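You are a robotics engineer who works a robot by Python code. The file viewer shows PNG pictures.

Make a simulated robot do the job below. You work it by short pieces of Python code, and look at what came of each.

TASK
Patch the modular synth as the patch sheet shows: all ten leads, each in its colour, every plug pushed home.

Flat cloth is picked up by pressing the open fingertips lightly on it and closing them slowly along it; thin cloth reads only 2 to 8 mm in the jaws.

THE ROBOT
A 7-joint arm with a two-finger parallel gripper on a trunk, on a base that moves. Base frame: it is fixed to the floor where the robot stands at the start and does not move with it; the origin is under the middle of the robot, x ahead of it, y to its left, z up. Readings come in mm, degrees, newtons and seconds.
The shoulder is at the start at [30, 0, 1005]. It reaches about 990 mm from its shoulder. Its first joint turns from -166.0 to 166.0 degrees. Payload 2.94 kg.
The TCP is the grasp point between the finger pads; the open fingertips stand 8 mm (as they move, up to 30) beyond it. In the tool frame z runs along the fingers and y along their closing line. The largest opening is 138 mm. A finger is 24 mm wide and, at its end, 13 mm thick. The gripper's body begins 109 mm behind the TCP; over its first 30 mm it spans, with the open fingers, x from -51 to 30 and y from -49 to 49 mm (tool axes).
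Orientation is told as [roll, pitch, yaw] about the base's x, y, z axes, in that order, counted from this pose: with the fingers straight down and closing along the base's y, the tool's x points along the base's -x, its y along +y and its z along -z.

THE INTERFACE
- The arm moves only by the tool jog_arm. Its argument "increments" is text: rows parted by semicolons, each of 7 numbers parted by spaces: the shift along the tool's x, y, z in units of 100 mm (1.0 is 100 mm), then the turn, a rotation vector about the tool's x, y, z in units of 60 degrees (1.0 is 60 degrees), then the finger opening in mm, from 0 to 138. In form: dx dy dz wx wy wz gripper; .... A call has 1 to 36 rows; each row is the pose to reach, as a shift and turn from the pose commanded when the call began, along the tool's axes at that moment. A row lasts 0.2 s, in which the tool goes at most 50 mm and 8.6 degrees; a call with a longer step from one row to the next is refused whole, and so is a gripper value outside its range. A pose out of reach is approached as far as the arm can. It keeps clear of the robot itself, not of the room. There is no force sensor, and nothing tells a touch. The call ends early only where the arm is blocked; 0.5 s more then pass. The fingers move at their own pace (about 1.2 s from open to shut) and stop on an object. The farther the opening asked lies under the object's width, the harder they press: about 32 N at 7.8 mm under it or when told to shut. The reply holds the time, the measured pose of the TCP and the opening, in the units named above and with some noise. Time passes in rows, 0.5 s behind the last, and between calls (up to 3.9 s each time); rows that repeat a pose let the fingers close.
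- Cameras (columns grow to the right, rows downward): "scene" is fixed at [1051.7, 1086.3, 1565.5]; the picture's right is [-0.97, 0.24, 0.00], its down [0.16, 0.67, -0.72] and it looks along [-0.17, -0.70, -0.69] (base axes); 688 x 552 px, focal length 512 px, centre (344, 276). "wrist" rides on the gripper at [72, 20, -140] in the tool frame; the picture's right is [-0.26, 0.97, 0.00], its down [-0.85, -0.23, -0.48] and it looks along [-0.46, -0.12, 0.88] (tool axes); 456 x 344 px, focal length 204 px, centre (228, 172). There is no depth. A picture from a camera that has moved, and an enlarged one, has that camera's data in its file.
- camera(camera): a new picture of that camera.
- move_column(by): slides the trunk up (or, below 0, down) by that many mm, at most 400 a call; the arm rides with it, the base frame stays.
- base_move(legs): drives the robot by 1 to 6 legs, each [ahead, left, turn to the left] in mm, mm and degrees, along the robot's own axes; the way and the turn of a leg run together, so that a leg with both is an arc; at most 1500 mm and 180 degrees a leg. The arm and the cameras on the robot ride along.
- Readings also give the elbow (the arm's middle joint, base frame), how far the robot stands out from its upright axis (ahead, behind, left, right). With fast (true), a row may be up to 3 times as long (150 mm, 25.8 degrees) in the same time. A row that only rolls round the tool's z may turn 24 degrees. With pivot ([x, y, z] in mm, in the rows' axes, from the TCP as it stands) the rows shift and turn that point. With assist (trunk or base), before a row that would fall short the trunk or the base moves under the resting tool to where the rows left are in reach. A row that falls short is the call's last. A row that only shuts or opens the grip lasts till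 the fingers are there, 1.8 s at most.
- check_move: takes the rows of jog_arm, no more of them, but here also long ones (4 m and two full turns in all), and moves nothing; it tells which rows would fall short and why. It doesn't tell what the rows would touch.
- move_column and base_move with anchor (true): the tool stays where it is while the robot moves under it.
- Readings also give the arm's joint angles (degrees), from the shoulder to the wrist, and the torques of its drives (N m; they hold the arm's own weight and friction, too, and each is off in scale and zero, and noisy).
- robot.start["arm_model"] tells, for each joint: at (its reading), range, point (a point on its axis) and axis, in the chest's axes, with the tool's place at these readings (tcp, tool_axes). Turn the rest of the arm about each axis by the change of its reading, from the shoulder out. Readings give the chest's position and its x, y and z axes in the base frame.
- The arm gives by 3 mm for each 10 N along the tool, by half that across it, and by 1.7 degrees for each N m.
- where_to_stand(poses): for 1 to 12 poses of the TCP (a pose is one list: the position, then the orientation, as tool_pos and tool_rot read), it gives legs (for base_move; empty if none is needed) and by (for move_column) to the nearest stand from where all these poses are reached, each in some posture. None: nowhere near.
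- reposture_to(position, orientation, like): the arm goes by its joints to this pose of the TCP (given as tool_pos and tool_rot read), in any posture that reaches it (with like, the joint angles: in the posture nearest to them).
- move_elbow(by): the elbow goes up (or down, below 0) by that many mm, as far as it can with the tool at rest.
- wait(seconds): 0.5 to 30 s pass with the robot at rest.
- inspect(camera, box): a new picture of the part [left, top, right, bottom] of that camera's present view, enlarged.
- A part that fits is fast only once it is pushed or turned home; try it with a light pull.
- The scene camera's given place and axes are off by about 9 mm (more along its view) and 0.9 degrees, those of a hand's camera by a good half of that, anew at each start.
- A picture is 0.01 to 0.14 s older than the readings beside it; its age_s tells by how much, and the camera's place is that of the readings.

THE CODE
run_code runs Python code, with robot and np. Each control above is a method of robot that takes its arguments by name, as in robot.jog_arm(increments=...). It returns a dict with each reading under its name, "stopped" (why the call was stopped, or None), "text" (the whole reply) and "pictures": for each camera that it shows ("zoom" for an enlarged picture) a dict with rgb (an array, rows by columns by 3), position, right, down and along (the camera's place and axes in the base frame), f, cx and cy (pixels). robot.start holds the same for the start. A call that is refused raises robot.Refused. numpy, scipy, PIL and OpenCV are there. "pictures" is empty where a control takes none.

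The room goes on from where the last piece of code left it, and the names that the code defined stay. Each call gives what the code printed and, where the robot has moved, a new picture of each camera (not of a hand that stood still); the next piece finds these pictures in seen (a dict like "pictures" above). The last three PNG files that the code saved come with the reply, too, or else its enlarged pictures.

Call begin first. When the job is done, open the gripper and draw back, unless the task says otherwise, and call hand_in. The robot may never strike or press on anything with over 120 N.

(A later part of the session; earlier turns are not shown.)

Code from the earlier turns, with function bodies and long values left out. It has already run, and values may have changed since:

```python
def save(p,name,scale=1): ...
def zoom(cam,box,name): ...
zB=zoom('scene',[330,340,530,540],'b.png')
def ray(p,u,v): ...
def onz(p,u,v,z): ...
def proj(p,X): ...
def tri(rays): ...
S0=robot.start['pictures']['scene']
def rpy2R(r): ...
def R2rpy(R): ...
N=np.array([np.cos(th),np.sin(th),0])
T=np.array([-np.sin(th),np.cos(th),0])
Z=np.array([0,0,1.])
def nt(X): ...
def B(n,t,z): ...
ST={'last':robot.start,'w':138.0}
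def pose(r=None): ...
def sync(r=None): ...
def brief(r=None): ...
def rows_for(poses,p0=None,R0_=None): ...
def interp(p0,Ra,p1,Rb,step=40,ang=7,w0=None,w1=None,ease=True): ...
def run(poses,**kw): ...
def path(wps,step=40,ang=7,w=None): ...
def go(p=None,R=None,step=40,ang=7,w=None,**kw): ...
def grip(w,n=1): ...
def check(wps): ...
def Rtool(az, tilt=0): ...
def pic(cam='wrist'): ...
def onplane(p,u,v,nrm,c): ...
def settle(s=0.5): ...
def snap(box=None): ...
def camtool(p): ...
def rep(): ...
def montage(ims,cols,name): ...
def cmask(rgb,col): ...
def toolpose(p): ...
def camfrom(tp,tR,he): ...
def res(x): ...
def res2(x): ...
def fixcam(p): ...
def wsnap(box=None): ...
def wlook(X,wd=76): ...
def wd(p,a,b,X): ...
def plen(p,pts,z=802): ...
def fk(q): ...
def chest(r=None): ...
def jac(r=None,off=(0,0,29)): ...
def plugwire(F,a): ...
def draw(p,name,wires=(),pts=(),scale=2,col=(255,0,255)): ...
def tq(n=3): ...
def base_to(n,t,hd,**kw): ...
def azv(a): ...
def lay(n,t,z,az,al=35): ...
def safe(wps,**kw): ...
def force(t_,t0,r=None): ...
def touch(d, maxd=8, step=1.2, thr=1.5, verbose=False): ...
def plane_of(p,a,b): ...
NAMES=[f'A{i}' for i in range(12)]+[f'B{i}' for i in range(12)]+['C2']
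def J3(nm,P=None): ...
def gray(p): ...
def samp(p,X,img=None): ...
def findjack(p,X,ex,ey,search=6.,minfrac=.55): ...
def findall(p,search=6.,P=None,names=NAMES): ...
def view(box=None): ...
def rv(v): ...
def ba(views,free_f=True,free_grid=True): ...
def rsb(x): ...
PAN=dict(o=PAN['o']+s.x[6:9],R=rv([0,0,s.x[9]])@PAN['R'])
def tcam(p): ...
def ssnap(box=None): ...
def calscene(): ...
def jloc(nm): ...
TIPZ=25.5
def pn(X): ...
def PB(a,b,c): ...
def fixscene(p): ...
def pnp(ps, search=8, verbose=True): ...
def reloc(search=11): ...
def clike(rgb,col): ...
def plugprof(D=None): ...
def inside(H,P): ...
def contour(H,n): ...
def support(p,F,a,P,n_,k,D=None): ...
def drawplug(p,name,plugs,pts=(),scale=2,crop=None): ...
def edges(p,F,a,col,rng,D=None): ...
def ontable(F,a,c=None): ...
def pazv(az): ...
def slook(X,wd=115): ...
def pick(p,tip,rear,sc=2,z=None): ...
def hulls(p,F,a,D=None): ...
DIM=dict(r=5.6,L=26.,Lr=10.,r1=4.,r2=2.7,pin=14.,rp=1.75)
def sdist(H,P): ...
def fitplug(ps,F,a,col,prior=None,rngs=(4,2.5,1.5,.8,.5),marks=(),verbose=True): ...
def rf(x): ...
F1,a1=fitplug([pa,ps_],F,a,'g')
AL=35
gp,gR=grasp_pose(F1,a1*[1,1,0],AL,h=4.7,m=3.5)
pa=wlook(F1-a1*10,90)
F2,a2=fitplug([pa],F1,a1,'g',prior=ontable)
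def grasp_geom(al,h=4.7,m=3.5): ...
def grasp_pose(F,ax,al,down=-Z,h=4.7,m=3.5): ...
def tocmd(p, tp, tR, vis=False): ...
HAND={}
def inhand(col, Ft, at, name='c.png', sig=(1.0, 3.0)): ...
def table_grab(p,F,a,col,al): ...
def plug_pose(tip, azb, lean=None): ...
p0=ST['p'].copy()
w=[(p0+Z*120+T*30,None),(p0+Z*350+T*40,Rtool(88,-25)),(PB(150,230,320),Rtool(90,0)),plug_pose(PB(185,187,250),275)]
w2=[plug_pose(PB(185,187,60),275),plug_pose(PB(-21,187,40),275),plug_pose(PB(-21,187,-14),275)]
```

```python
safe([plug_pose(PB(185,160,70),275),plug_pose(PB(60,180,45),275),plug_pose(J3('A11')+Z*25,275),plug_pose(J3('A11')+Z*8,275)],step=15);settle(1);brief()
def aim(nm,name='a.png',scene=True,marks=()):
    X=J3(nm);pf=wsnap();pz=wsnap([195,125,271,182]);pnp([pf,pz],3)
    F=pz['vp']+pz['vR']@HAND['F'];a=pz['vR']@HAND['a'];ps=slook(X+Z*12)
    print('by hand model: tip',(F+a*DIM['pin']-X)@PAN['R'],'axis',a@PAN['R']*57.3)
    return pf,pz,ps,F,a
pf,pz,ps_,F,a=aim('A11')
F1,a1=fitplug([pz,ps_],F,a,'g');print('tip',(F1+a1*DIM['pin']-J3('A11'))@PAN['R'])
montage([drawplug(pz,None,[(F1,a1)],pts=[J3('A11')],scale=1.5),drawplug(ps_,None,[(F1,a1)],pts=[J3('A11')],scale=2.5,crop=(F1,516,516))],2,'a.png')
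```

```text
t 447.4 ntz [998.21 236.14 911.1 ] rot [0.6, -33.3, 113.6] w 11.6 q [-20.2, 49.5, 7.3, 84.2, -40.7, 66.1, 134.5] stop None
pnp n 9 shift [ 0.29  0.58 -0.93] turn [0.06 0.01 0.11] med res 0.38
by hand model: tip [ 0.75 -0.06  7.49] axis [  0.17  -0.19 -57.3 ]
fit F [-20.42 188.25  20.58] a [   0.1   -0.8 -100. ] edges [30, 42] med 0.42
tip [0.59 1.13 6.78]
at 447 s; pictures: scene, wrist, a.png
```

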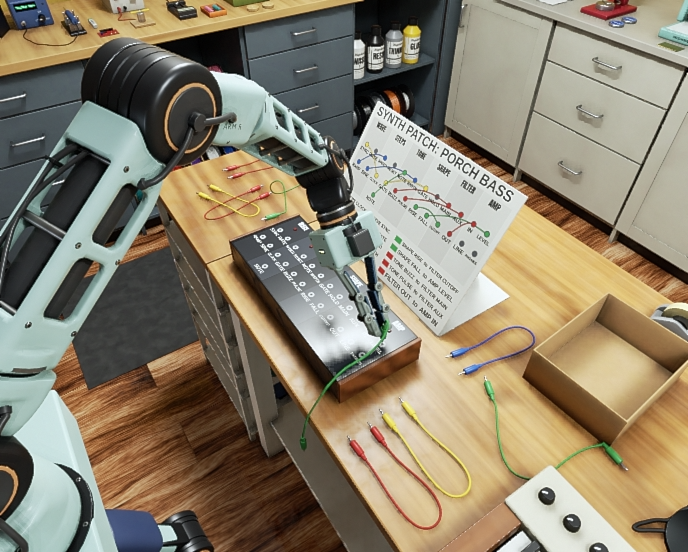

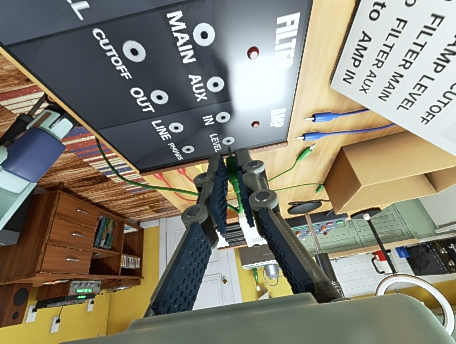

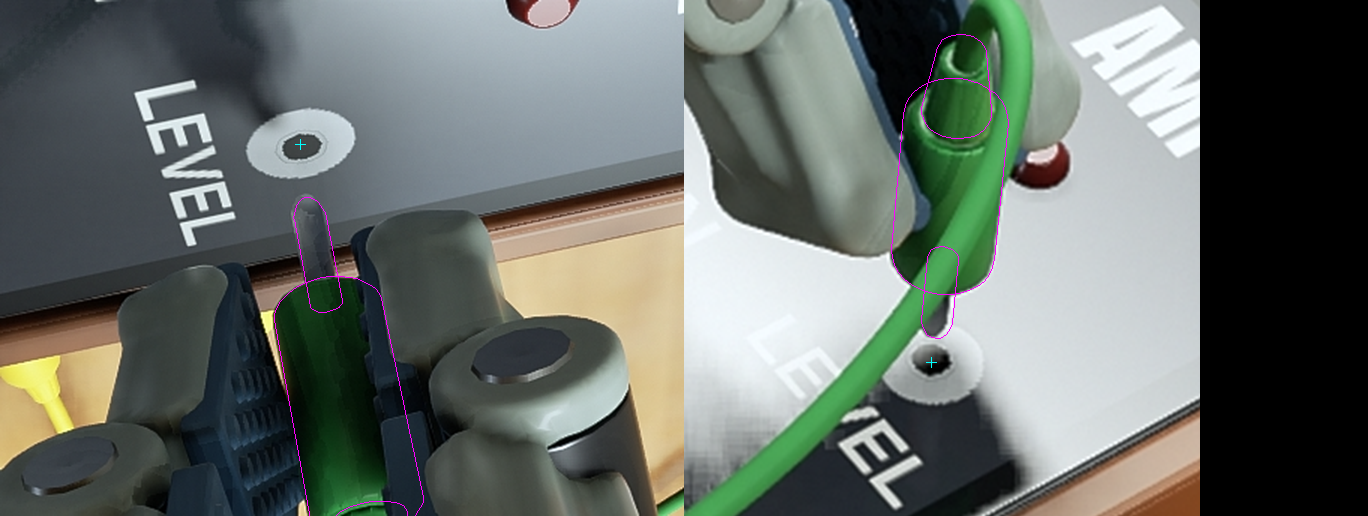

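```python
def sethand(p,F,a):
    HAND['F']=p['vR'].T@(F-p['vp']);HAND['a']=p['vR'].T@a;print('hand',HAND['F'],round(np.degrees(np.arctan2(HAND['a'][0],HAND['a'][2])),1))
sethand(pz,F1,a1)
tip=F1+a1*DIM['pin'];go(ST['p']+J3('A11')+Z*2.5-tip,step=3);settle()
pf,pz,ps_,F,a=aim('A11')
F1,a1=fitplug([pz,ps_],F,a,'g',rngs=(1,.6,.4));print('tip',(F1+a1*DIM['pin']-J3('A11'))@PAN['R'])
montage([drawplug(pz,None,[(F,a)],pts=[J3('A11')],scale=3,crop=(F+a*10,500,500)),drawplug(ps_,None,[(F,a)],pts=[J3('A11')],scale=5,crop=(F+a*10,500,500))],2,'a.png')
```

```text
hand [-0.33  0.25 37.95] 33.7
pnp n 9 shift [ 0.81 -0.4  -1.07] turn [0.06 0.01 0.06] med res 0.31
by hand model: tip [0.24 0.39 1.95] axis [  0.11  -0.45 -57.3 ]
fit F [-20.72 187.54  15.7 ] a [   0.7   -0.4 -100. ] edges [31, 44] med 0.49
tip [0.37 0.49 1.9 ]
at 449 s; pictures: scene, wrist, a.png
```

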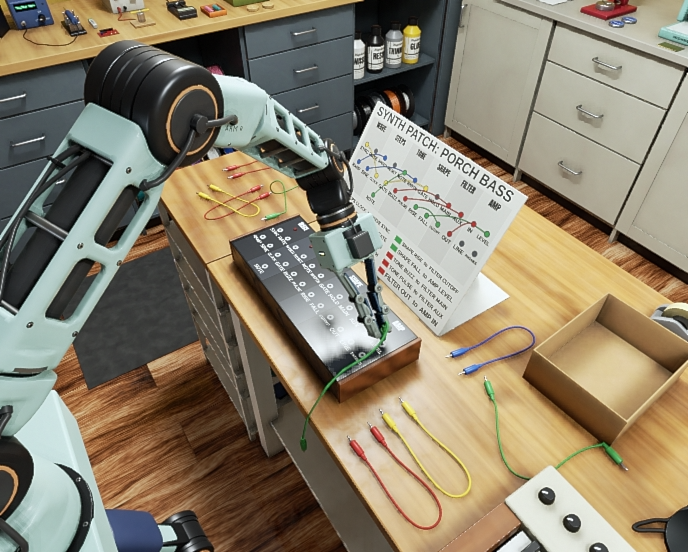

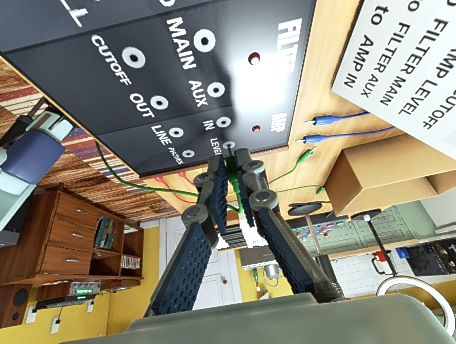

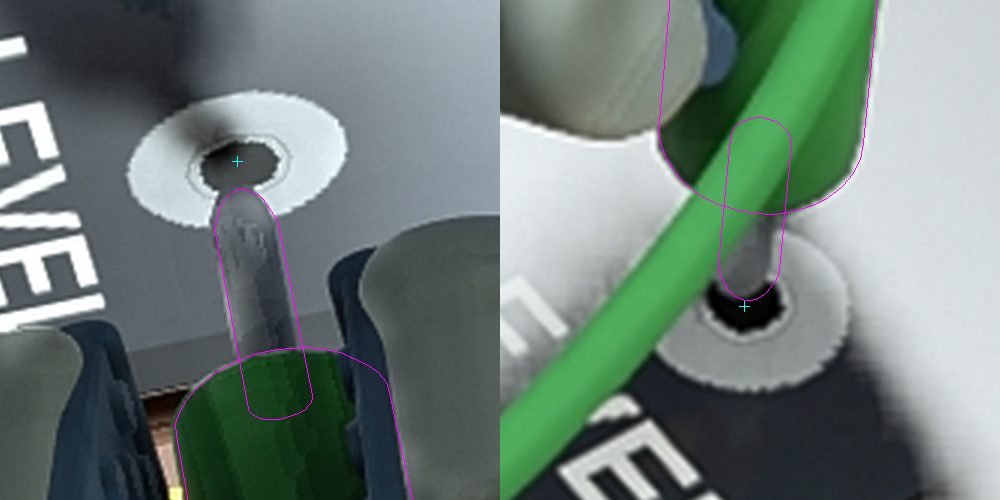

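```python
def vis_tip(nm):
    pf=wsnap();pnp([pf],3,False);F=pf['vp']+pf['vR']@HAND['F'];a=pf['vR']@HAND['a'];return (F+a*DIM['pin']-J3(nm))@PAN['R']
t0=tq(3);p0=ST['p']-PAN['R']@[.3,.2,0]
for k in range(1,9):
    go(p0-Z*1.5*k);f=force(tq(1),t0)@PAN['R'];print(1.5*k,'f',f,'tip',vis_tip('A11'))
    if f[2]>6: break
pf,pz,ps_,F,a=aim('A11')
montage([drawplug(pz,None,[(F,a)],pts=[J3('A11')],scale=3,crop=(F,500,500)),drawplug(ps_,None,[(F,a)],pts=[J3('A11')],scale=5,crop=(F,500,500))],2,'a.png')
```

```text
1.5 f [ 0.14  0.14 -0.29] tip [-0.29 -0.5   0.85]
3.0 f [-0.11  0.17 -0.09] tip [-1.12  0.04 -0.16]
4.5 f [ 1.1   0.85 -0.14] tip [-0.28  0.53 -2.45]
6.0 f [0.06 0.18 2.27] tip [-0.27  0.49 -3.45]
7.5 f [-0.24  0.47  2.52] tip [-0.32  0.45 -4.3 ]
9.0 f [-0.55  0.34  2.22] tip [-0.26  0.39 -5.92]
10.5 f [-0.56  0.54  2.66] tip [-0.25  0.46 -7.09]
12.0 f [-0.35  0.37  3.97] tip [-0.27  0.42 -7.56]
pnp n 9 shift [-0.36 -0.46 -0.63] turn [-0.02  0.   -0.01] med res 0.3
by hand model: tip [-0.26  0.44 -7.56] axis [ -0.01  -0.3  -57.3 ]
at 458 s; pictures: scene, wrist, a.png
```

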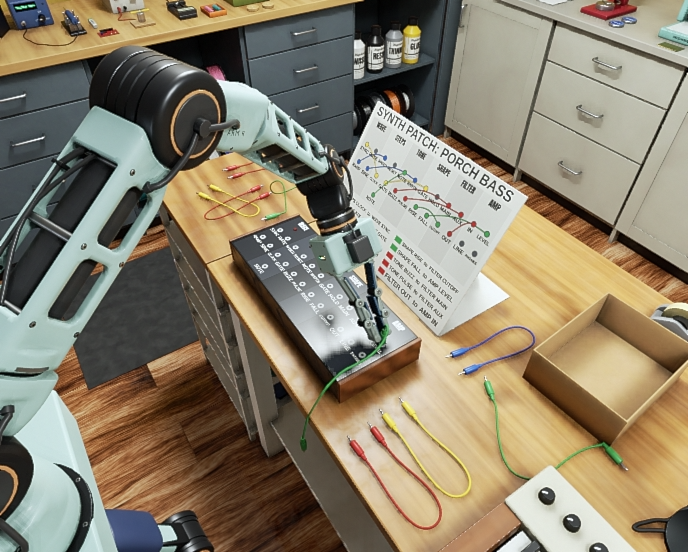

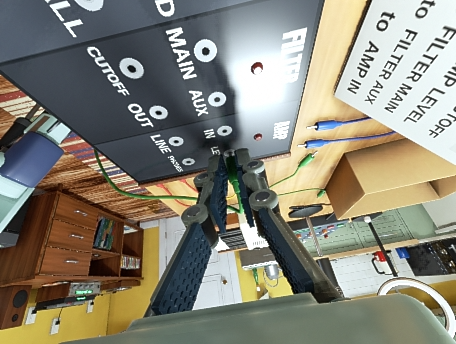

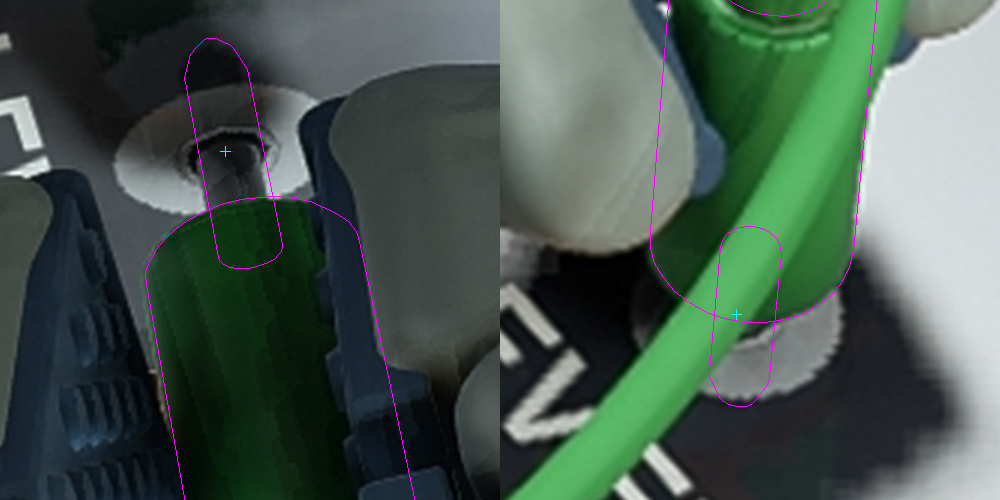

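```python
for k in range(9,20):
    go(p0-Z*1.5*k);f=force(tq(1),t0)@PAN['R'];tp_=vis_tip('A11');print(1.5*k,'f',f,'tip',tp_)
    if f[2]>15: break
pf,pz,ps_,F,a=aim('A11')
montage([drawplug(pz,None,[(F,a)],pts=[J3('A11')],scale=2,crop=(F+Z*8,500,500)),drawplug(ps_,None,[(F,a)],pts=[J3('A11')],scale=3,crop=(F+Z*8,500,500))],2,'a.png')
```

```text
13.5 f [0.89 1.3  6.02] tip [-0.2   0.48 -8.58]
15.0 f [0.44 0.46 7.47] tip [-0.2   0.4  -9.17]
16.5 f [ 1.83 -0.33  7.46] tip [ -0.2    0.36 -11.2 ]
18.0 f [ 1.67 -0.31  7.23] tip [ -0.24   0.32 -13.25]
19.5 f [0.76 0.14 8.21] tip [ -0.25   0.27 -13.68]
21.0 f [ 0.92 -0.36 11.48] tip [ -0.21   0.32 -13.74]
22.5 f [ 2.76 -0.92 15.31] tip [ -0.27   0.35 -13.77]
pnp n 8 shift [ 0.55  0.63 -1.13] turn [-0.04 -0.06  0.09] med res 0.32
by hand model: tip [ -0.27   0.35 -13.78] axis [ -0.01   0.24 -57.3 ]
at 465 s; pictures: scene, wrist, a.png
```

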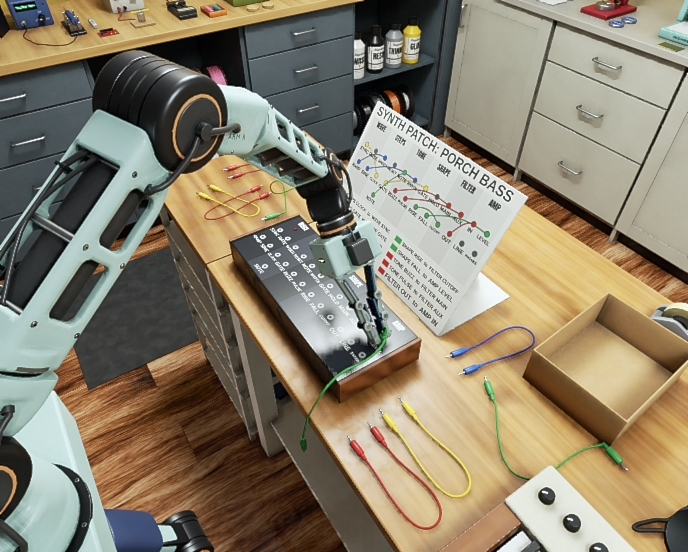

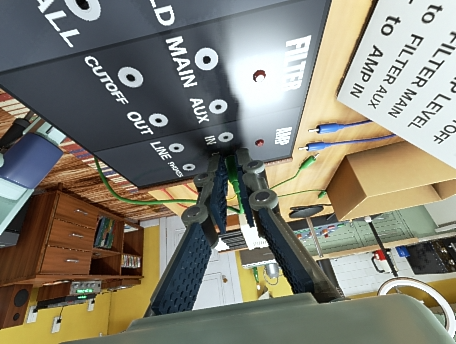

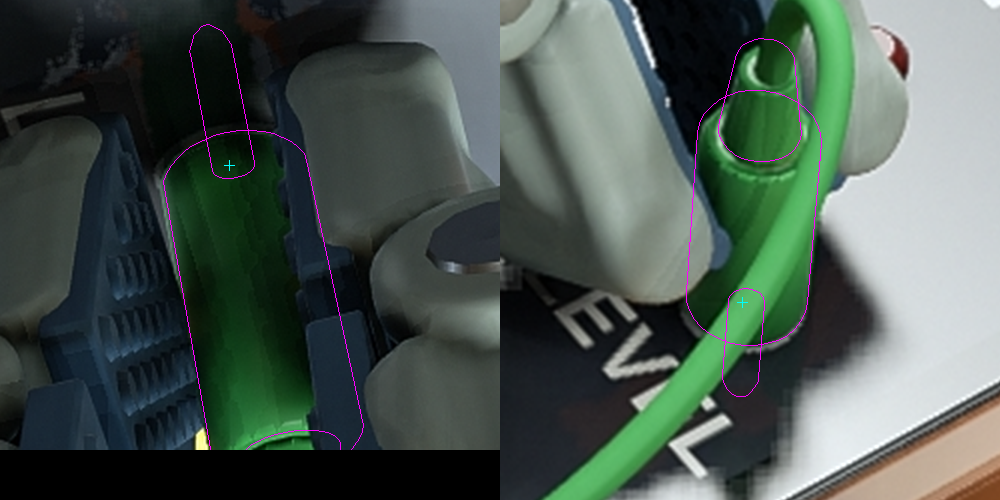

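```python
for dz in (3,2,1.5):
    go(ST['p']+Z*dz);f=force(tq(1),t0)@PAN['R'];print(f,vis_tip('A11'))
go(ST['p']-Z*1.);grip(22);go(ST['p']-ST['R'][:,2]*45,step=12);settle()
pf=wsnap();pz=wlook(J3('A11')+Z*15,90);pnp([pf,pz],3);ps_=slook(J3('A11')+Z*15)
F1,a1=fitplug([pz,ps_],J3('A11'),-Z,'g',rngs=(1.5,.8,.5))
montage([drawplug(pz,None,[(J3('A11'),-Z)],scale=2,crop=(J3('A11')+Z*15,500,500)),drawplug(ps_,None,[(J3('A11'),-Z)],scale=3,crop=(J3('A11')+Z*15,500,500))],2,'a.png')
```

```text
[ 1.49 -1.42  9.81] [ -0.23   0.24 -13.78]
[ 1.59 -0.44  5.61] [ -0.25   0.26 -13.75]
[ 1.42 -0.35  3.57] [ -0.26   0.25 -13.76]
pnp n 10 shift [-0.06  1.62  0.05] turn [-0.01 -0.    0.13] med res 0.45
fit F [-21.01 187.17  -0.16] a [   0.9   -1.2 -100. ] edges [74, 59] med 0.36
at 470 s; pictures: scene, wrist, a.png
```

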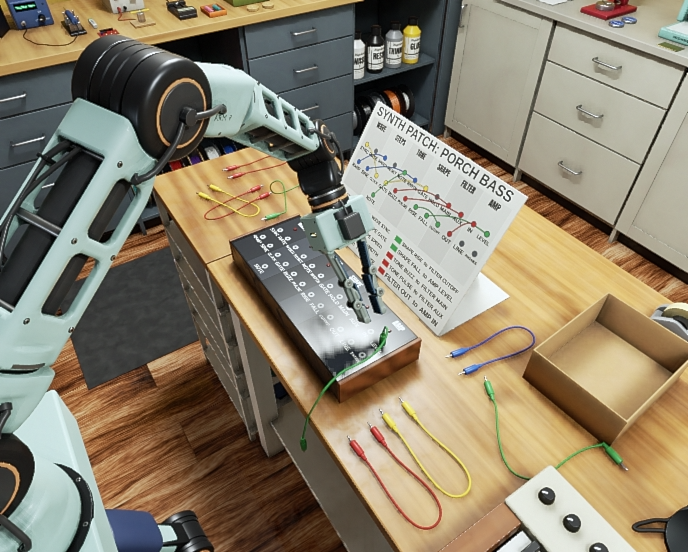

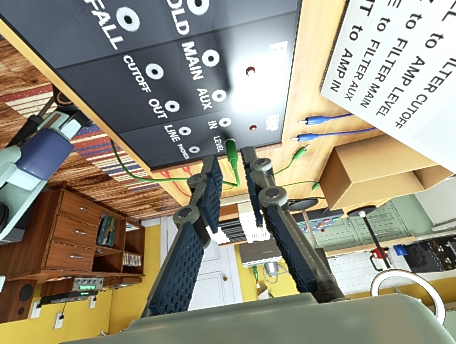

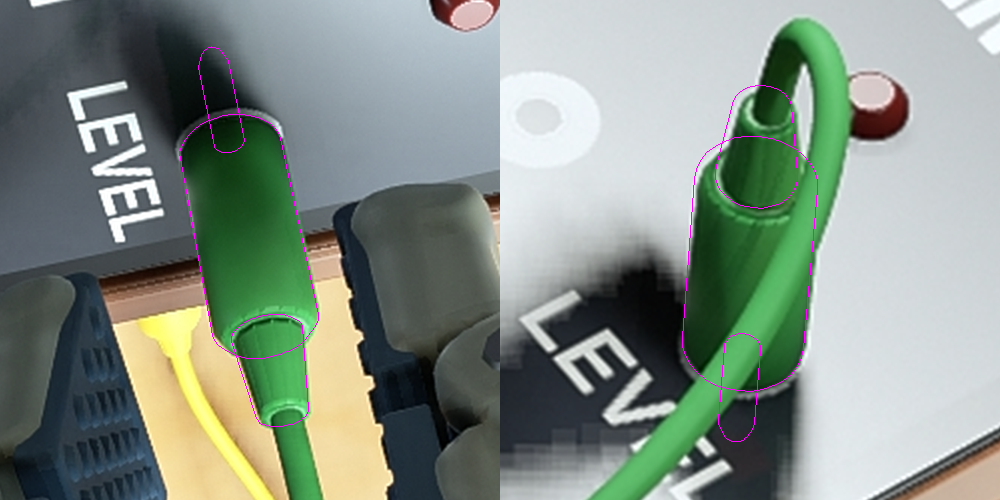

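```python
sf=ssnap();X,e=tri([ray(sf,304,443),ray(pf,113,146)]);print(pn(X),e)
ps_=slook(X);pz=wlook(X,76);pf=wsnap();pnp([pf,pz],3)
F1,a1=fitplug([pz,ps_],X-Z*13,-Z,'g',rngs=(8,5,3,1.5,.8))
montage([drawplug(pz,None,[(F1,a1)],scale=1.5),drawplug(ps_,None,[(F1,a1)],scale=1)],2,'a.png')
for azb in (0,-30,-45,-60,30):
    gp,gR=grasp_pose(F1,a1,35,down=-pazv(azb),h=6)
    print(azb,check([(PB(100,150,150),Rtool(120,30)),(PB(220,150,60),gR),(gp+pazv(azb)*40,gR),(gp,gR)]))
```

```text
[165.67 235.46 -77.86] [2.3, 2.3]
pnp n 8 shift [-0.07  1.61  0.05] turn [-0.04  0.01  0.14] med res 0.42
fit F [169.61 235.59 -89.32] a [ -5.3 -13.  -99. ] edges [11, 64] med 0.72
0 would fall short: row 2, 3, 4 (row 2: joint 4 at its end (1 is at the shoulder); short by 70.0 mm and 28.0 degrees; the last pose is in reach with the trunk moved by -350.0 mm; with assist the robot looks for a place from which the rows are in reach)
-30 would fall short: row 2, 3, 4 (row 2: joint 4 at its end (1 is at the shoulder); short by 40.0 mm and 8.0 degrees; the last pose is in reach with the trunk moved by -350.0 mm; with assist the robot looks for a place from which the rows are in reach)
-45 would fall short: row 2, 3, 4 (row 2: joint 4 at its end (1 is at the shoulder); short by 11.0 mm and 1.0 degrees; the last pose is in reach with the trunk moved by 50.0 mm; with assist the robot looks for a place from which the rows are in reach)
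-60 every row is in reach
30 would fall short: row 2, 3, 4 (row 2: joint 4 at its end (1 is at the shoulder); short by 86.0 mm and 51.0 degrees; the last pose is in reach with the trunk moved by 50.0 mm; with assist the robot looks for a place from which the rows are in reach)
at 470 s; pictures: scene, wrist, a.png
```

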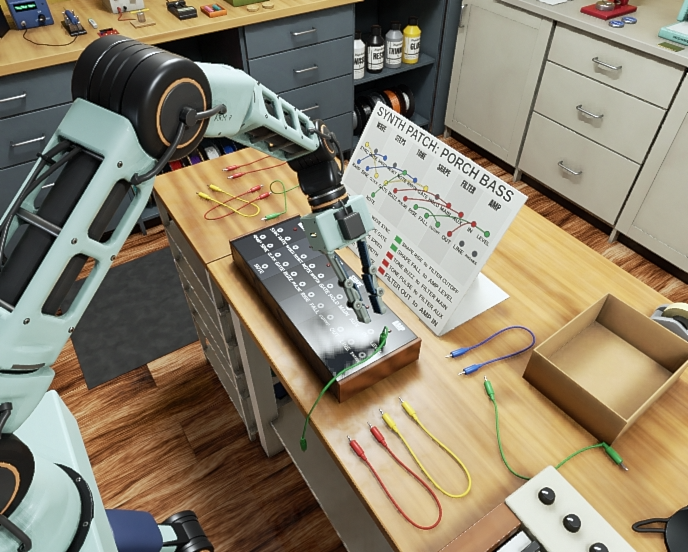

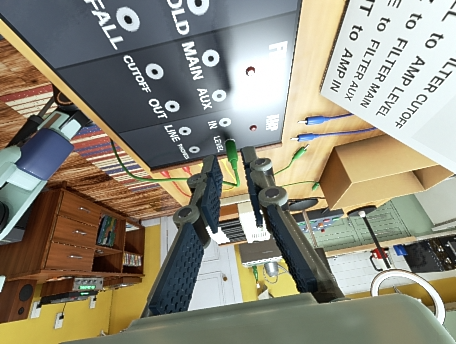

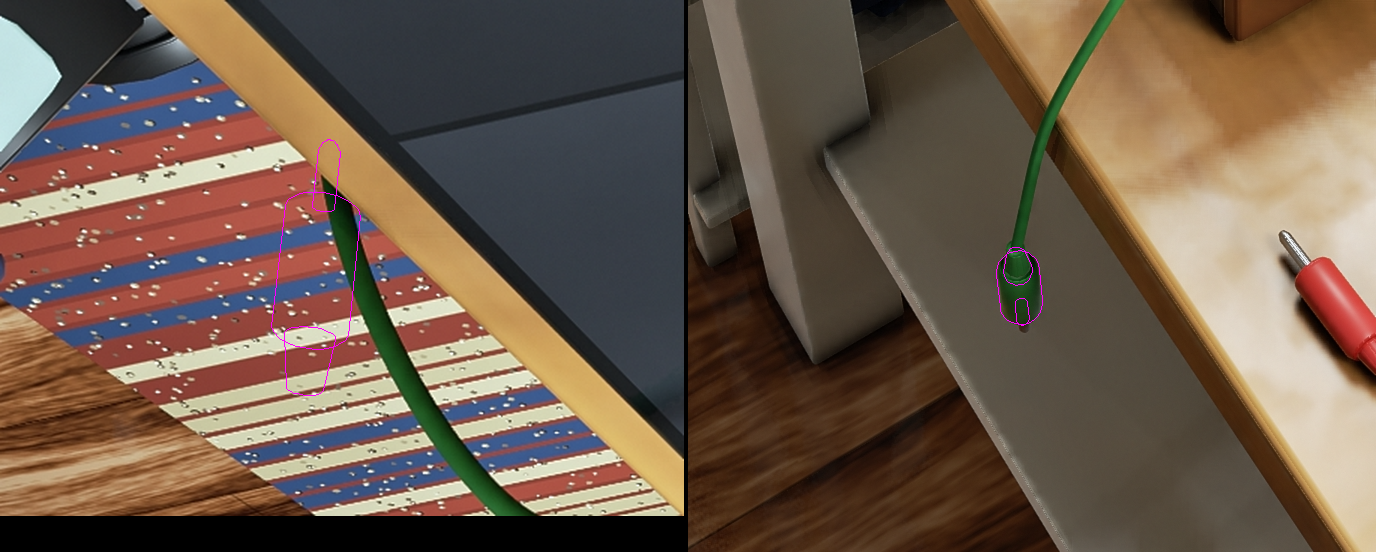

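```python
def onpa(p,u,v,a_): return onplane(p,u,v,PAN['R'][:,0],PAN['o']@PAN['R'][:,0]+a_)
Fh=onpa(ps_,1022-688,310,155);print(pn(Fh))
azb=-55
gp,gR=grasp_pose(Fh,-Z,35,down=-pazv(azb),h=6)
pre=gp+pazv(azb)*70
w=[(ST['p']+Z*70-T*20,None),(np.r_[pre[:2],PAN['o'][2]+100],gR),(pre,gR)]
print(check([(p,ST['R'] if R is None else R) for p,R in w]+[(gp,gR)]))
safe(w,step=25,w=40);settle(1);brief()
pz=wlook(Fh+Z*13,110);ps_=slook(Fh);
montage([drawplug(pz,None,[(Fh,-Z)],scale=1.5),drawplug(ps_,None,[(Fh,-Z)],scale=1)],2,'a.png')
```

```text
[ 155.    202.49 -162.12]
every row is in reach
t 476.7 ntz [1221.16  199.08  726.6 ] rot [0.0, -35.0, 143.9] w 39.4 q [-68.0, 61.5, -18.4, 124.2, -59.3, 18.6, 172.2] stop None
at 477 s; pictures: scene, wrist, a.png
```

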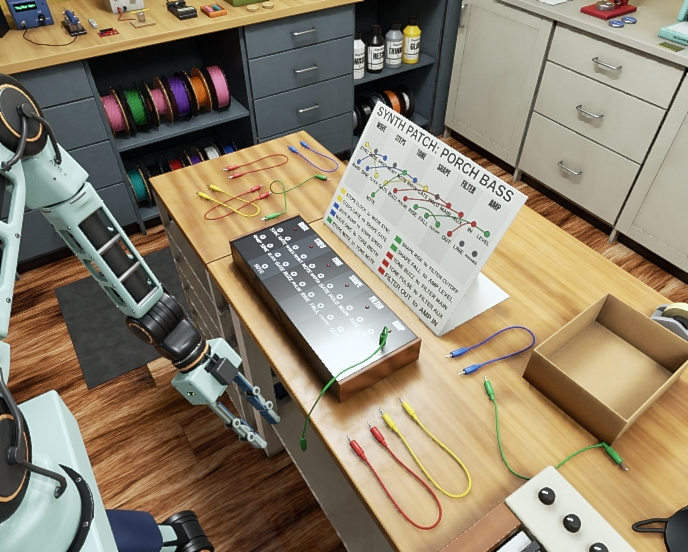

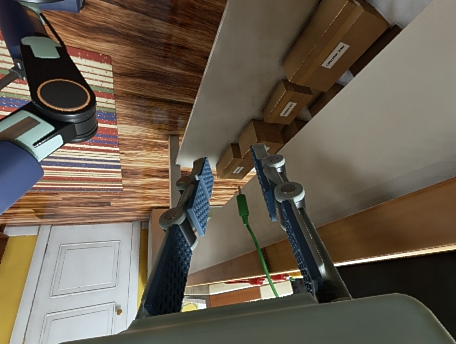

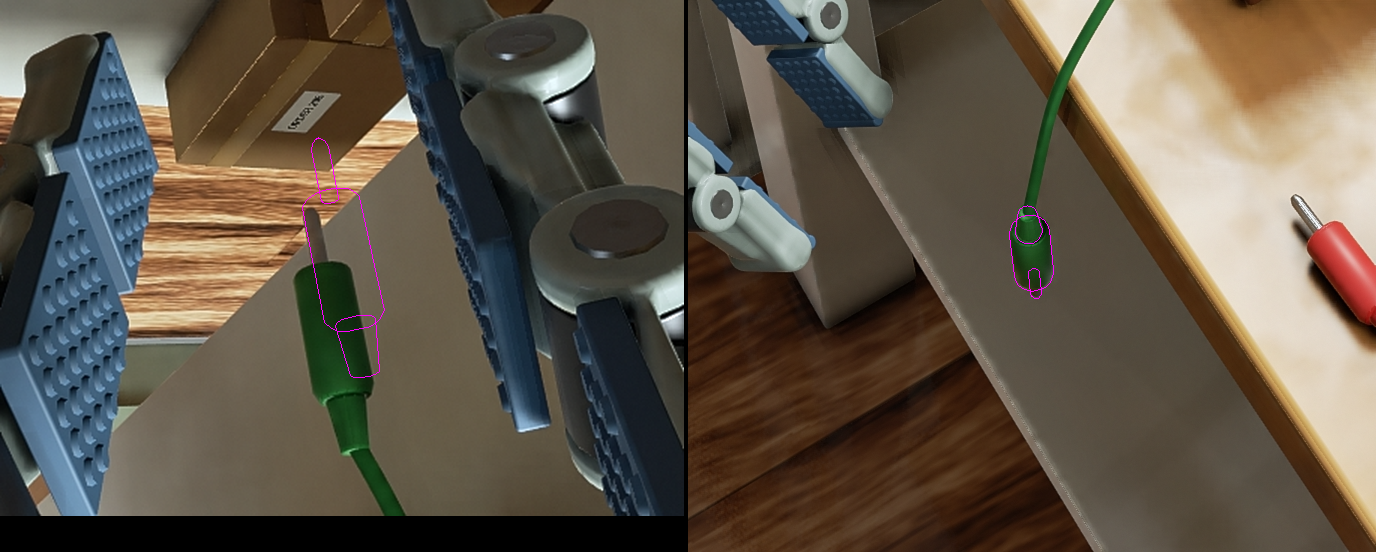

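```python
X,e=tri([ray(pz,311/1.5,208/1.5),ray(ps_,1036-688,298)]);print(pn(X),e)
F1,a1=fitplug([pz,ps_],X+Z*13.8,-Z,'g')
gp,gR=grasp_pose(F1,a1,35,down=-pazv(azb),h=6,m=3.5);cp,cR=tocmd(pz,gp,gR)
safe([(cp+pazv(azb)*25,cR),(cp,cR)],step=8,w=30);settle(1);brief()
pz=wsnap([195,135,271,192]);ps_=slook(F1)
F2,a2=fitplug([pz,ps_],F1,a1,'g',rngs=(2.5,1.5,.8,.5))
print('in tool',pz['eR'].T@(F2-pz['ep']),np.degrees(np.arctan2(*(pz['eR'].T@a2)[[0,2]])),'want',grasp_geom(35,6)[0])
montage([drawplug(pz,None,[(F2,a2)],scale=1.5),drawplug(ps_,None,[(F2,a2)],scale=2,crop=(F2,516,516))],2,'a.png')
```

```text
[ 157.29  208.51 -163.21] [0.8, 0.8]
fit F [ 157.14  208.08 -148.84] a [  -0.4    0.5 -100. ] edges [77, 68] med 0.26
t 480.8 ntz [1185.55  260.82  740.2 ] rot [0.2, -35.3, 144.2] w 29.5 q [-72.8, 66.8, -34.3, 128.5, -48.5, 2.6, 157.9] stop None
fit F [ 157.06  207.8  -149.42] a [  -0.4   -0.3 -100. ] edges [74, 67] med 0.31
in tool [ 2.82  1.5  37.57] 35.276337485034084 want [ 3.42  0.45 36.2 ]
at 481 s; pictures: scene, wrist, a.png
```

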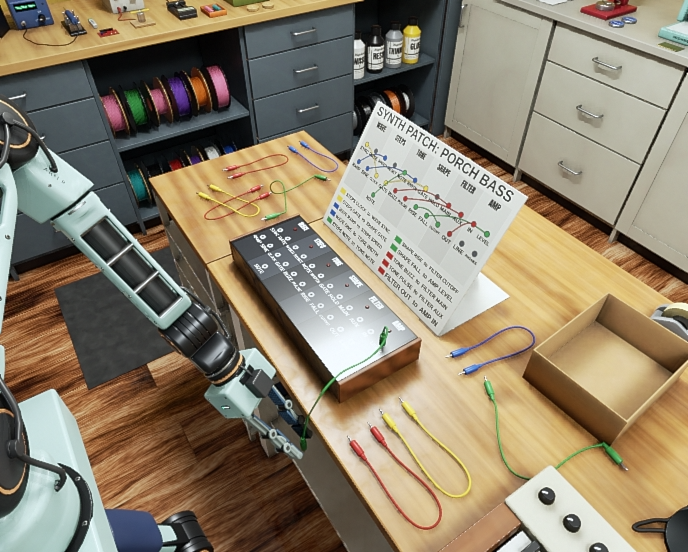

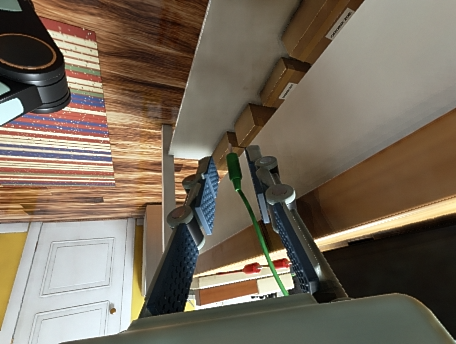

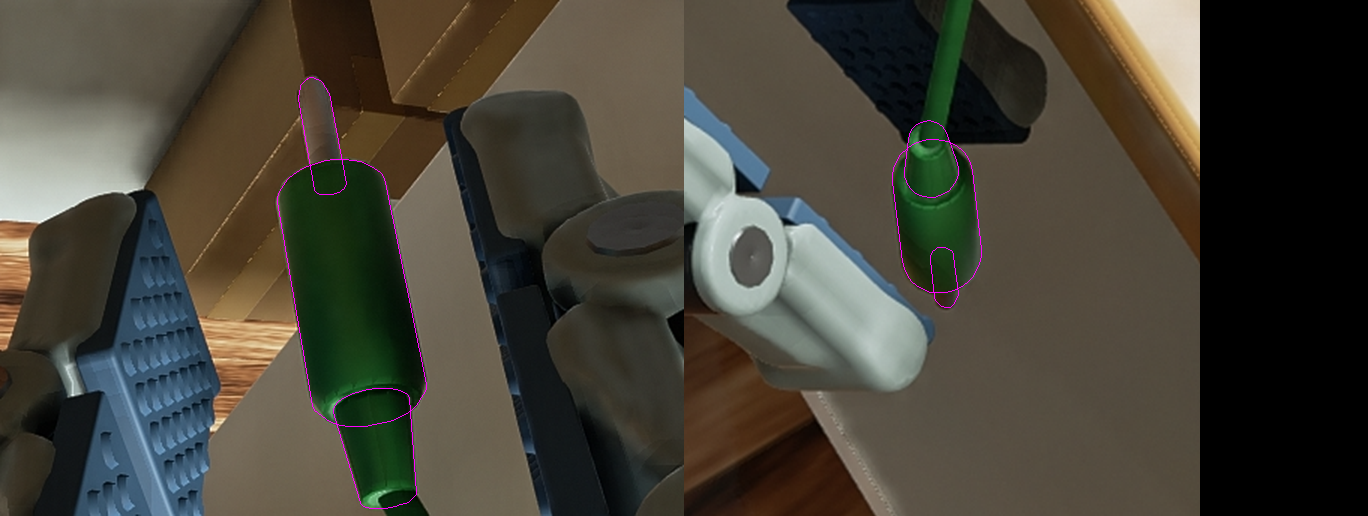

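```python
go(ST['p']-pazv(azb)*1.2+ST['R'][:,1]*.8);grip(16);grip(0);settle();print(ST['last']['width'])
Ft,at,_=grasp_geom(35,6,4.3);inhand('g',Ft,at,name='c.png')
w=[plug_pose(PB(185,190,-120),azb),plug_pose(PB(175,150,-20),azb),plug_pose(PB(140,70,30),azb),plug_pose(PB(80,40,25),azb),plug_pose(J3('B7')+Z*20,azb),plug_pose(J3('B7')+Z*7,azb)]
safe(w,step=15);settle(1);brief()
pf,pz,ps_,F,a=aim('B7')
F1,a1=fitplug([pz,ps_],F,a,'g',rngs=(2,1,.6,.4));print('tip',(F1+a1*DIM['pin']-J3('B7'))@PAN['R'])
montage([drawplug(pz,None,[(F1,a1)],pts=[J3('B7')],scale=1.5),drawplug(ps_,None,[(F1,a1)],pts=[J3('B7')],scale=2.5,crop=(F1,516,516))],2,'a.png')
```

```text
12.0
in hand F [ 4.07  0.51 36.99] alpha 35.3 ay 1.3 nominal [ 3.88  0.45 36.86]
t 491.6 ntz [1044.87  104.89  911.4 ] rot [-1.7, -35.2, 145.1] w 12.0 q [-56.6, 47.3, -21.0, 93.8, -26.1, 49.5, 114.6] stop None
pnp n 11 shift [0.76 0.82 0.11] turn [0.01 0.01 0.05] med res 0.35
by hand model: tip [-0.2   0.53  6.6 ] axis [  0.13  -0.15 -57.3 ]
fit F [21.68 50.62 21.1 ] a [   2.1    0.9 -100. ] edges [36, 41] med 0.32
tip [ 0.97 -0.25  7.31]
at 492 s; pictures: scene, wrist, c.png, a.png
```

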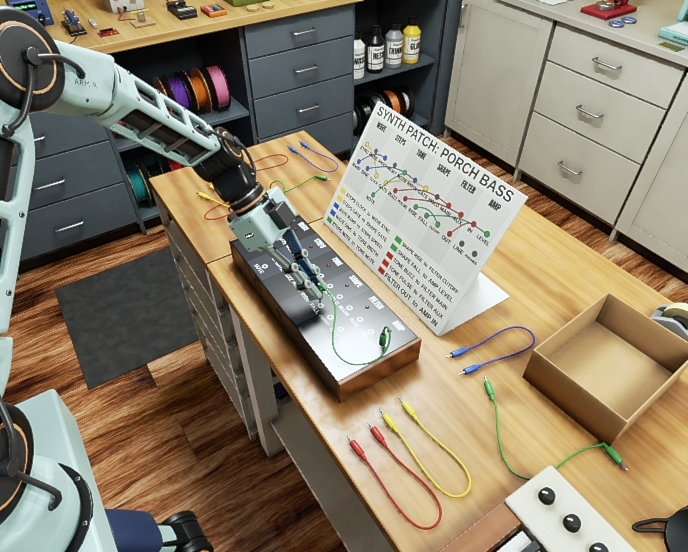

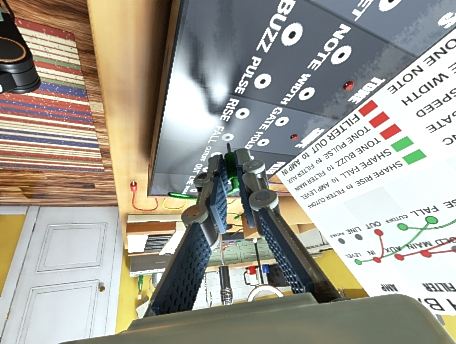

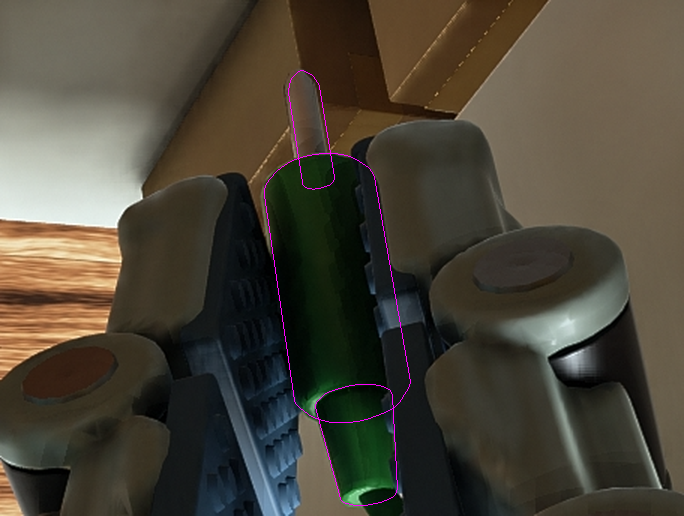

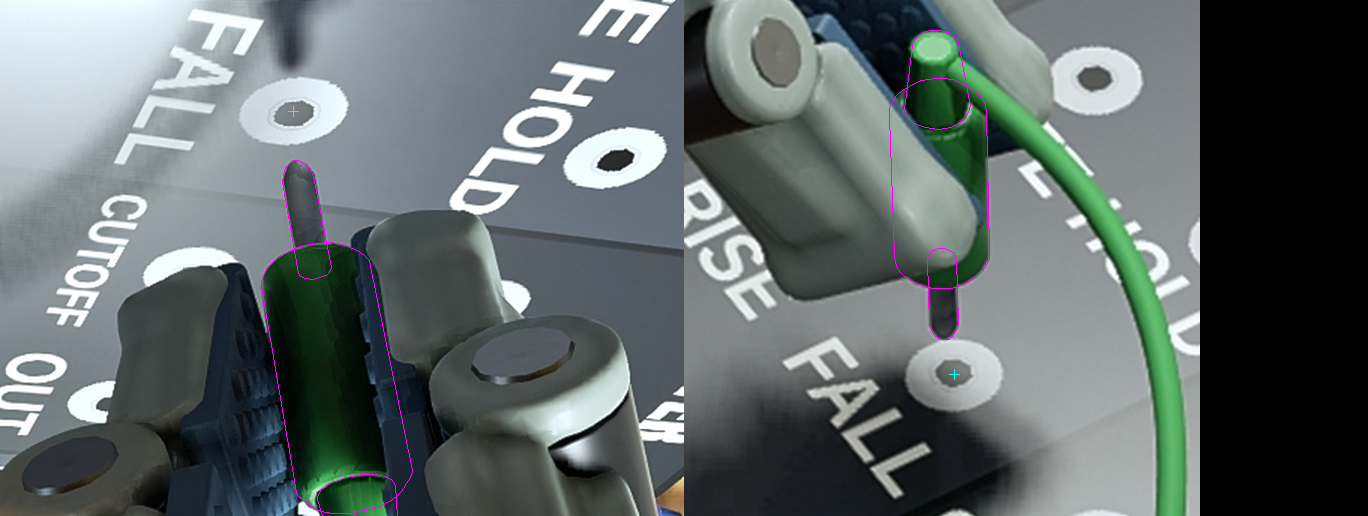

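```python
sethand(pz,F1,a1)
def overview(name='b.png',box=[225,205,435,375],scale=1.4):
    p=ssnap(box);draw(p,name,pts=[J3(n) for n in NAMES],scale=scale);return p
po=overview(box=[290,265,420,370])
```

```text
hand [ 4.73  0.29 35.67] 35.3
at 492 s; pictures: b.png
```

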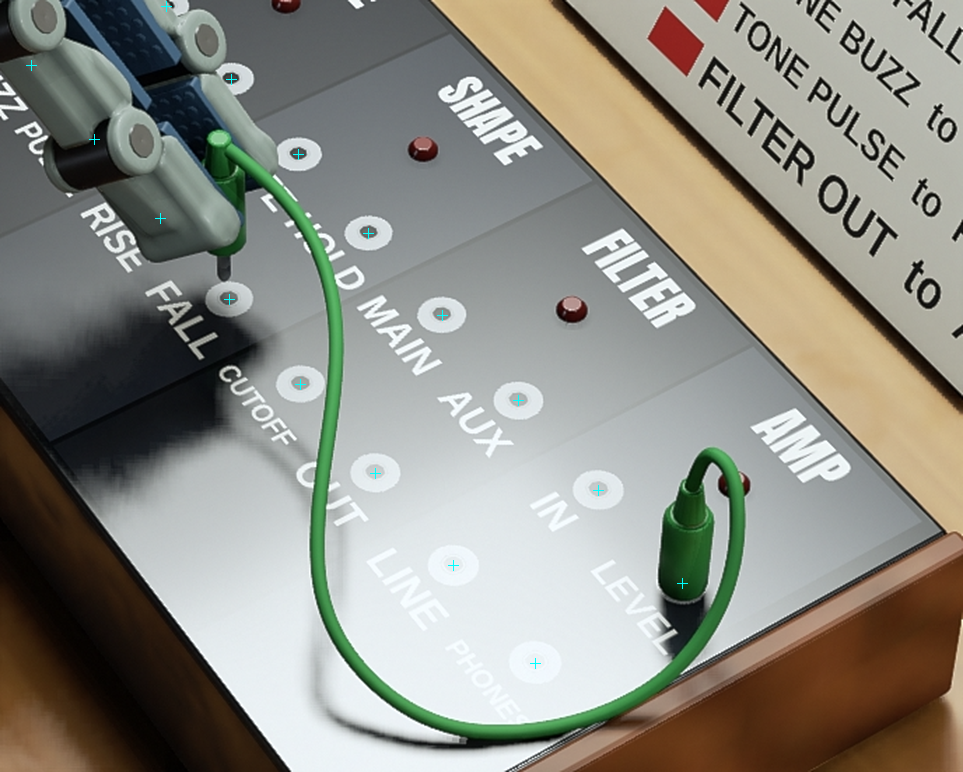

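```python
def vis_tip(nm):
    pf=wsnap();pz=wsnap([150,40,310,161]);o=pnp([pf,pz],3,False)
    if o is None: raise RuntimeError('no jacks seen')
    F=pf['vp']+pf['vR']@HAND['F'];a=pf['vR']@HAND['a'];return (F+a*DIM['pin']-J3(nm))@PAN['R']
def centre(nm,hgt=2.2,tol=.55,n=5):
    for i in range(n):
        e=vis_tip(nm);print('centre',e)
        if np.hypot(e[0],e[1])<tol and hgt-1.5<e[2]<hgt+1.2: return e
        go(ST['p']-PAN['R']@(e-[0,0,hgt]),step=4);settle()
    return vis_tip(nm)
def push(nm,fmax=15):
    e=centre(nm);t0=tq(3);ST['t0']=t0;p0=ST['p']-PAN['R']@[e[0],e[1],0];log=[];d=e[2]+2.2;last=e[2]
    while d<34:
        go(p0-Z*d,step=4);f=force(tq(1),t0)@PAN['R'];e=vis_tip(nm);log.append((round(d,1),round(f[2],1),round(e[2],1)))
        if e[2]>-2 and f[2]>3: print(log);print('MISSED',e,f);return False
        if f[2]>fmax or (e[2]<-13.2 and last-e[2]<.2 and f[2]>12.5): break
        last=e[2];d+=2
    print(log,'tip',e,'f',f);return e[2]<-13
def release(nm,w=21,back=45,pull=True):
    t0=ST['t0']
    for i in range(9):
        f=force(tq(1),t0)@PAN['R']
        if f[2]<(-1. if pull else 1): break
        go(ST['p']+Z*max(1.2,min(3,(f[2]+1)/2.8)),step=4)
    e=vis_tip(nm);print('pull',round(-f[2],1),'N, tip',e)
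    if pull: go(ST['p']-Z*2.5,step=4)
    grip(w);go(ST['p']-ST['R'][:,2]*back,step=12);settle()
def seated(nm,col,name='a.png'):
    X=J3(nm);pf=wsnap();pz=wlook(X+Z*15,90);pnp([pf,pz],3,False);ps_=slook(X+Z*15)
    F1,a1=fitplug([pz,ps_],X,-Z,col,rngs=(1.5,.8,.5),verbose=False);print(nm,'seat',(F1-X)@PAN['R'],a1@PAN['R']*57.3)
    montage([drawplug(pz,None,[(X,-Z)],scale=1.5,crop=(X+Z*15,400,400)),drawplug(ps_,None,[(X,-Z)],scale=2,crop=(X+Z*15,400,400))],2,name)
if push('B7'):
    release('B7');seated('B7','g');po=overview(box=[290,265,420,370],scale=1)
```

```text
centre [ 0.98 -0.26  7.32]
centre [-0.27 -0.47  2.07]
[(np.float64(4.3), np.float64(-0.6), np.float64(-1.8)), (np.float64(6.3), np.float64(1.9), np.float64(-3.2)), (np.float64(8.3), np.float64(1.9), np.float64(-5.6)), (np.float64(10.3), np.float64(1.7), np.float64(-7.0)), (np.float64(12.3), np.float64(4.6), np.float64(-8.1)), (np.float64(14.3), np.float64(6.6), np.float64(-8.9)), (np.float64(16.3), np.float64(8.3), np.float64(-9.7)), (np.float64(18.3), np.float64(7.2), np.float64(-12.9)), (np.float64(20.3), np.float64(10.9), np.float64(-14.0)), (np.float64(22.3), np.float64(15.3), np.float64(-14.0))] tip [  0.11   0.35 -14.  ] f [-2.14 -1.04 15.28]
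pull 1.6 N, tip [  0.19   0.29 -13.91]
B7 seat [ 0.1   0.18 -0.05] [ -0.23   0.01 -57.3 ]
at 511 s; pictures: scene, wrist, a.png, b.png
```

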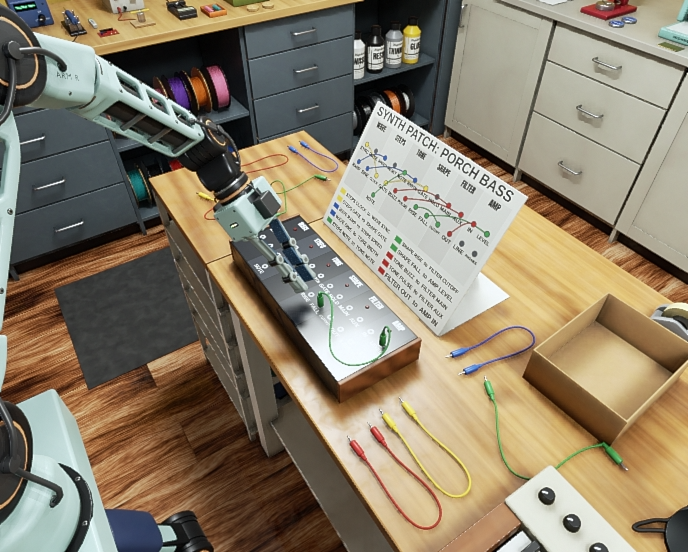

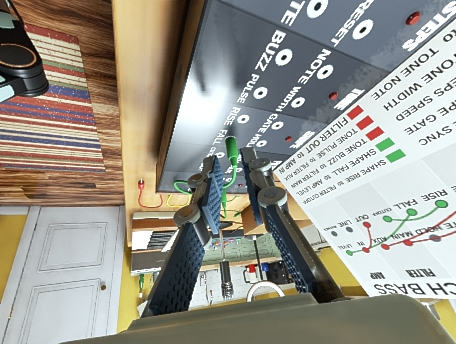

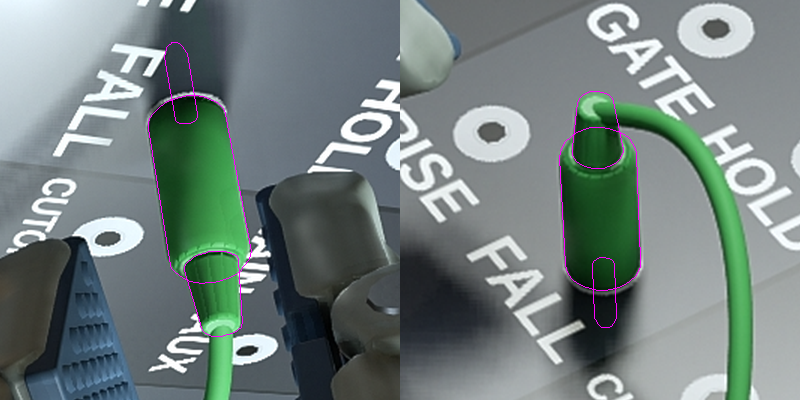

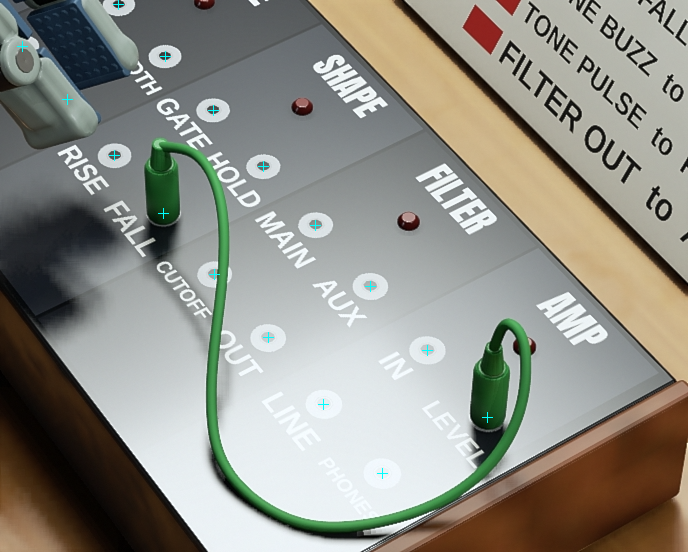

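```python
def axaz(a): return np.degrees(np.arctan2(a@T,a@N))
def scene_plug(col,tip,rear,src=None,sc=1,name=None):
    src=src or fixscene(S0);F,a=pick(src,tip,rear,sc);p=slook(F-a*10);F,a=fitplug([p],F,a,col,prior=ontable)
    if name: drawplug(p,name,[(F,a)],scale=1.5,crop=(F-10*a,400,400))
    return F,a
def pregrab(F,a,col,al=35,via=(),w=24,name='a.png'):
    gp,gR=grasp_pose(F,a*[1,1,0],al)
    wp=list(via)+[(gp+Z*90,gR),(gp+Z*35,gR)];t_=check([(p,ST['R'] if R is None else R) for p,R in wp]+[(gp,gR)])
    if 'every' not in t_: raise RuntimeError(t_)
    run(path(wp,step=30,w=w));settle(1);brief()
    p=wlook(F-a*10,90);F2,a2=fitplug([p],F,a,col,prior=ontable);drawplug(p,name,[(F2,a2)],scale=1.3);return p,F2,a2
fixscene(zB);F,a=scene_plug('r',(116,264),(166,330),zB,name='b.png')
G=pregrab(F,a,'r',via=[(ST['p']+Z*80,None),(PB(100,250,170),Rtool(100,0))])
```

```text
fit F [108.56 287.54 -51.45] a [   3. -100.    0.] edges [74] med 0.32
t 517.5 ntz [1126.46  388.38  859.2 ] rot [-0.4, 55.0, 110.2] w 23.5 q [26.2, 57.0, -10.7, 98.5, 51.6, 77.0, 16.6] stop None
fit F [107.84 287.9  -51.44] a [   2.7 -100.    -0. ] edges [75] med 0.37
at 517 s; pictures: scene, wrist, b.png, a.png
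```

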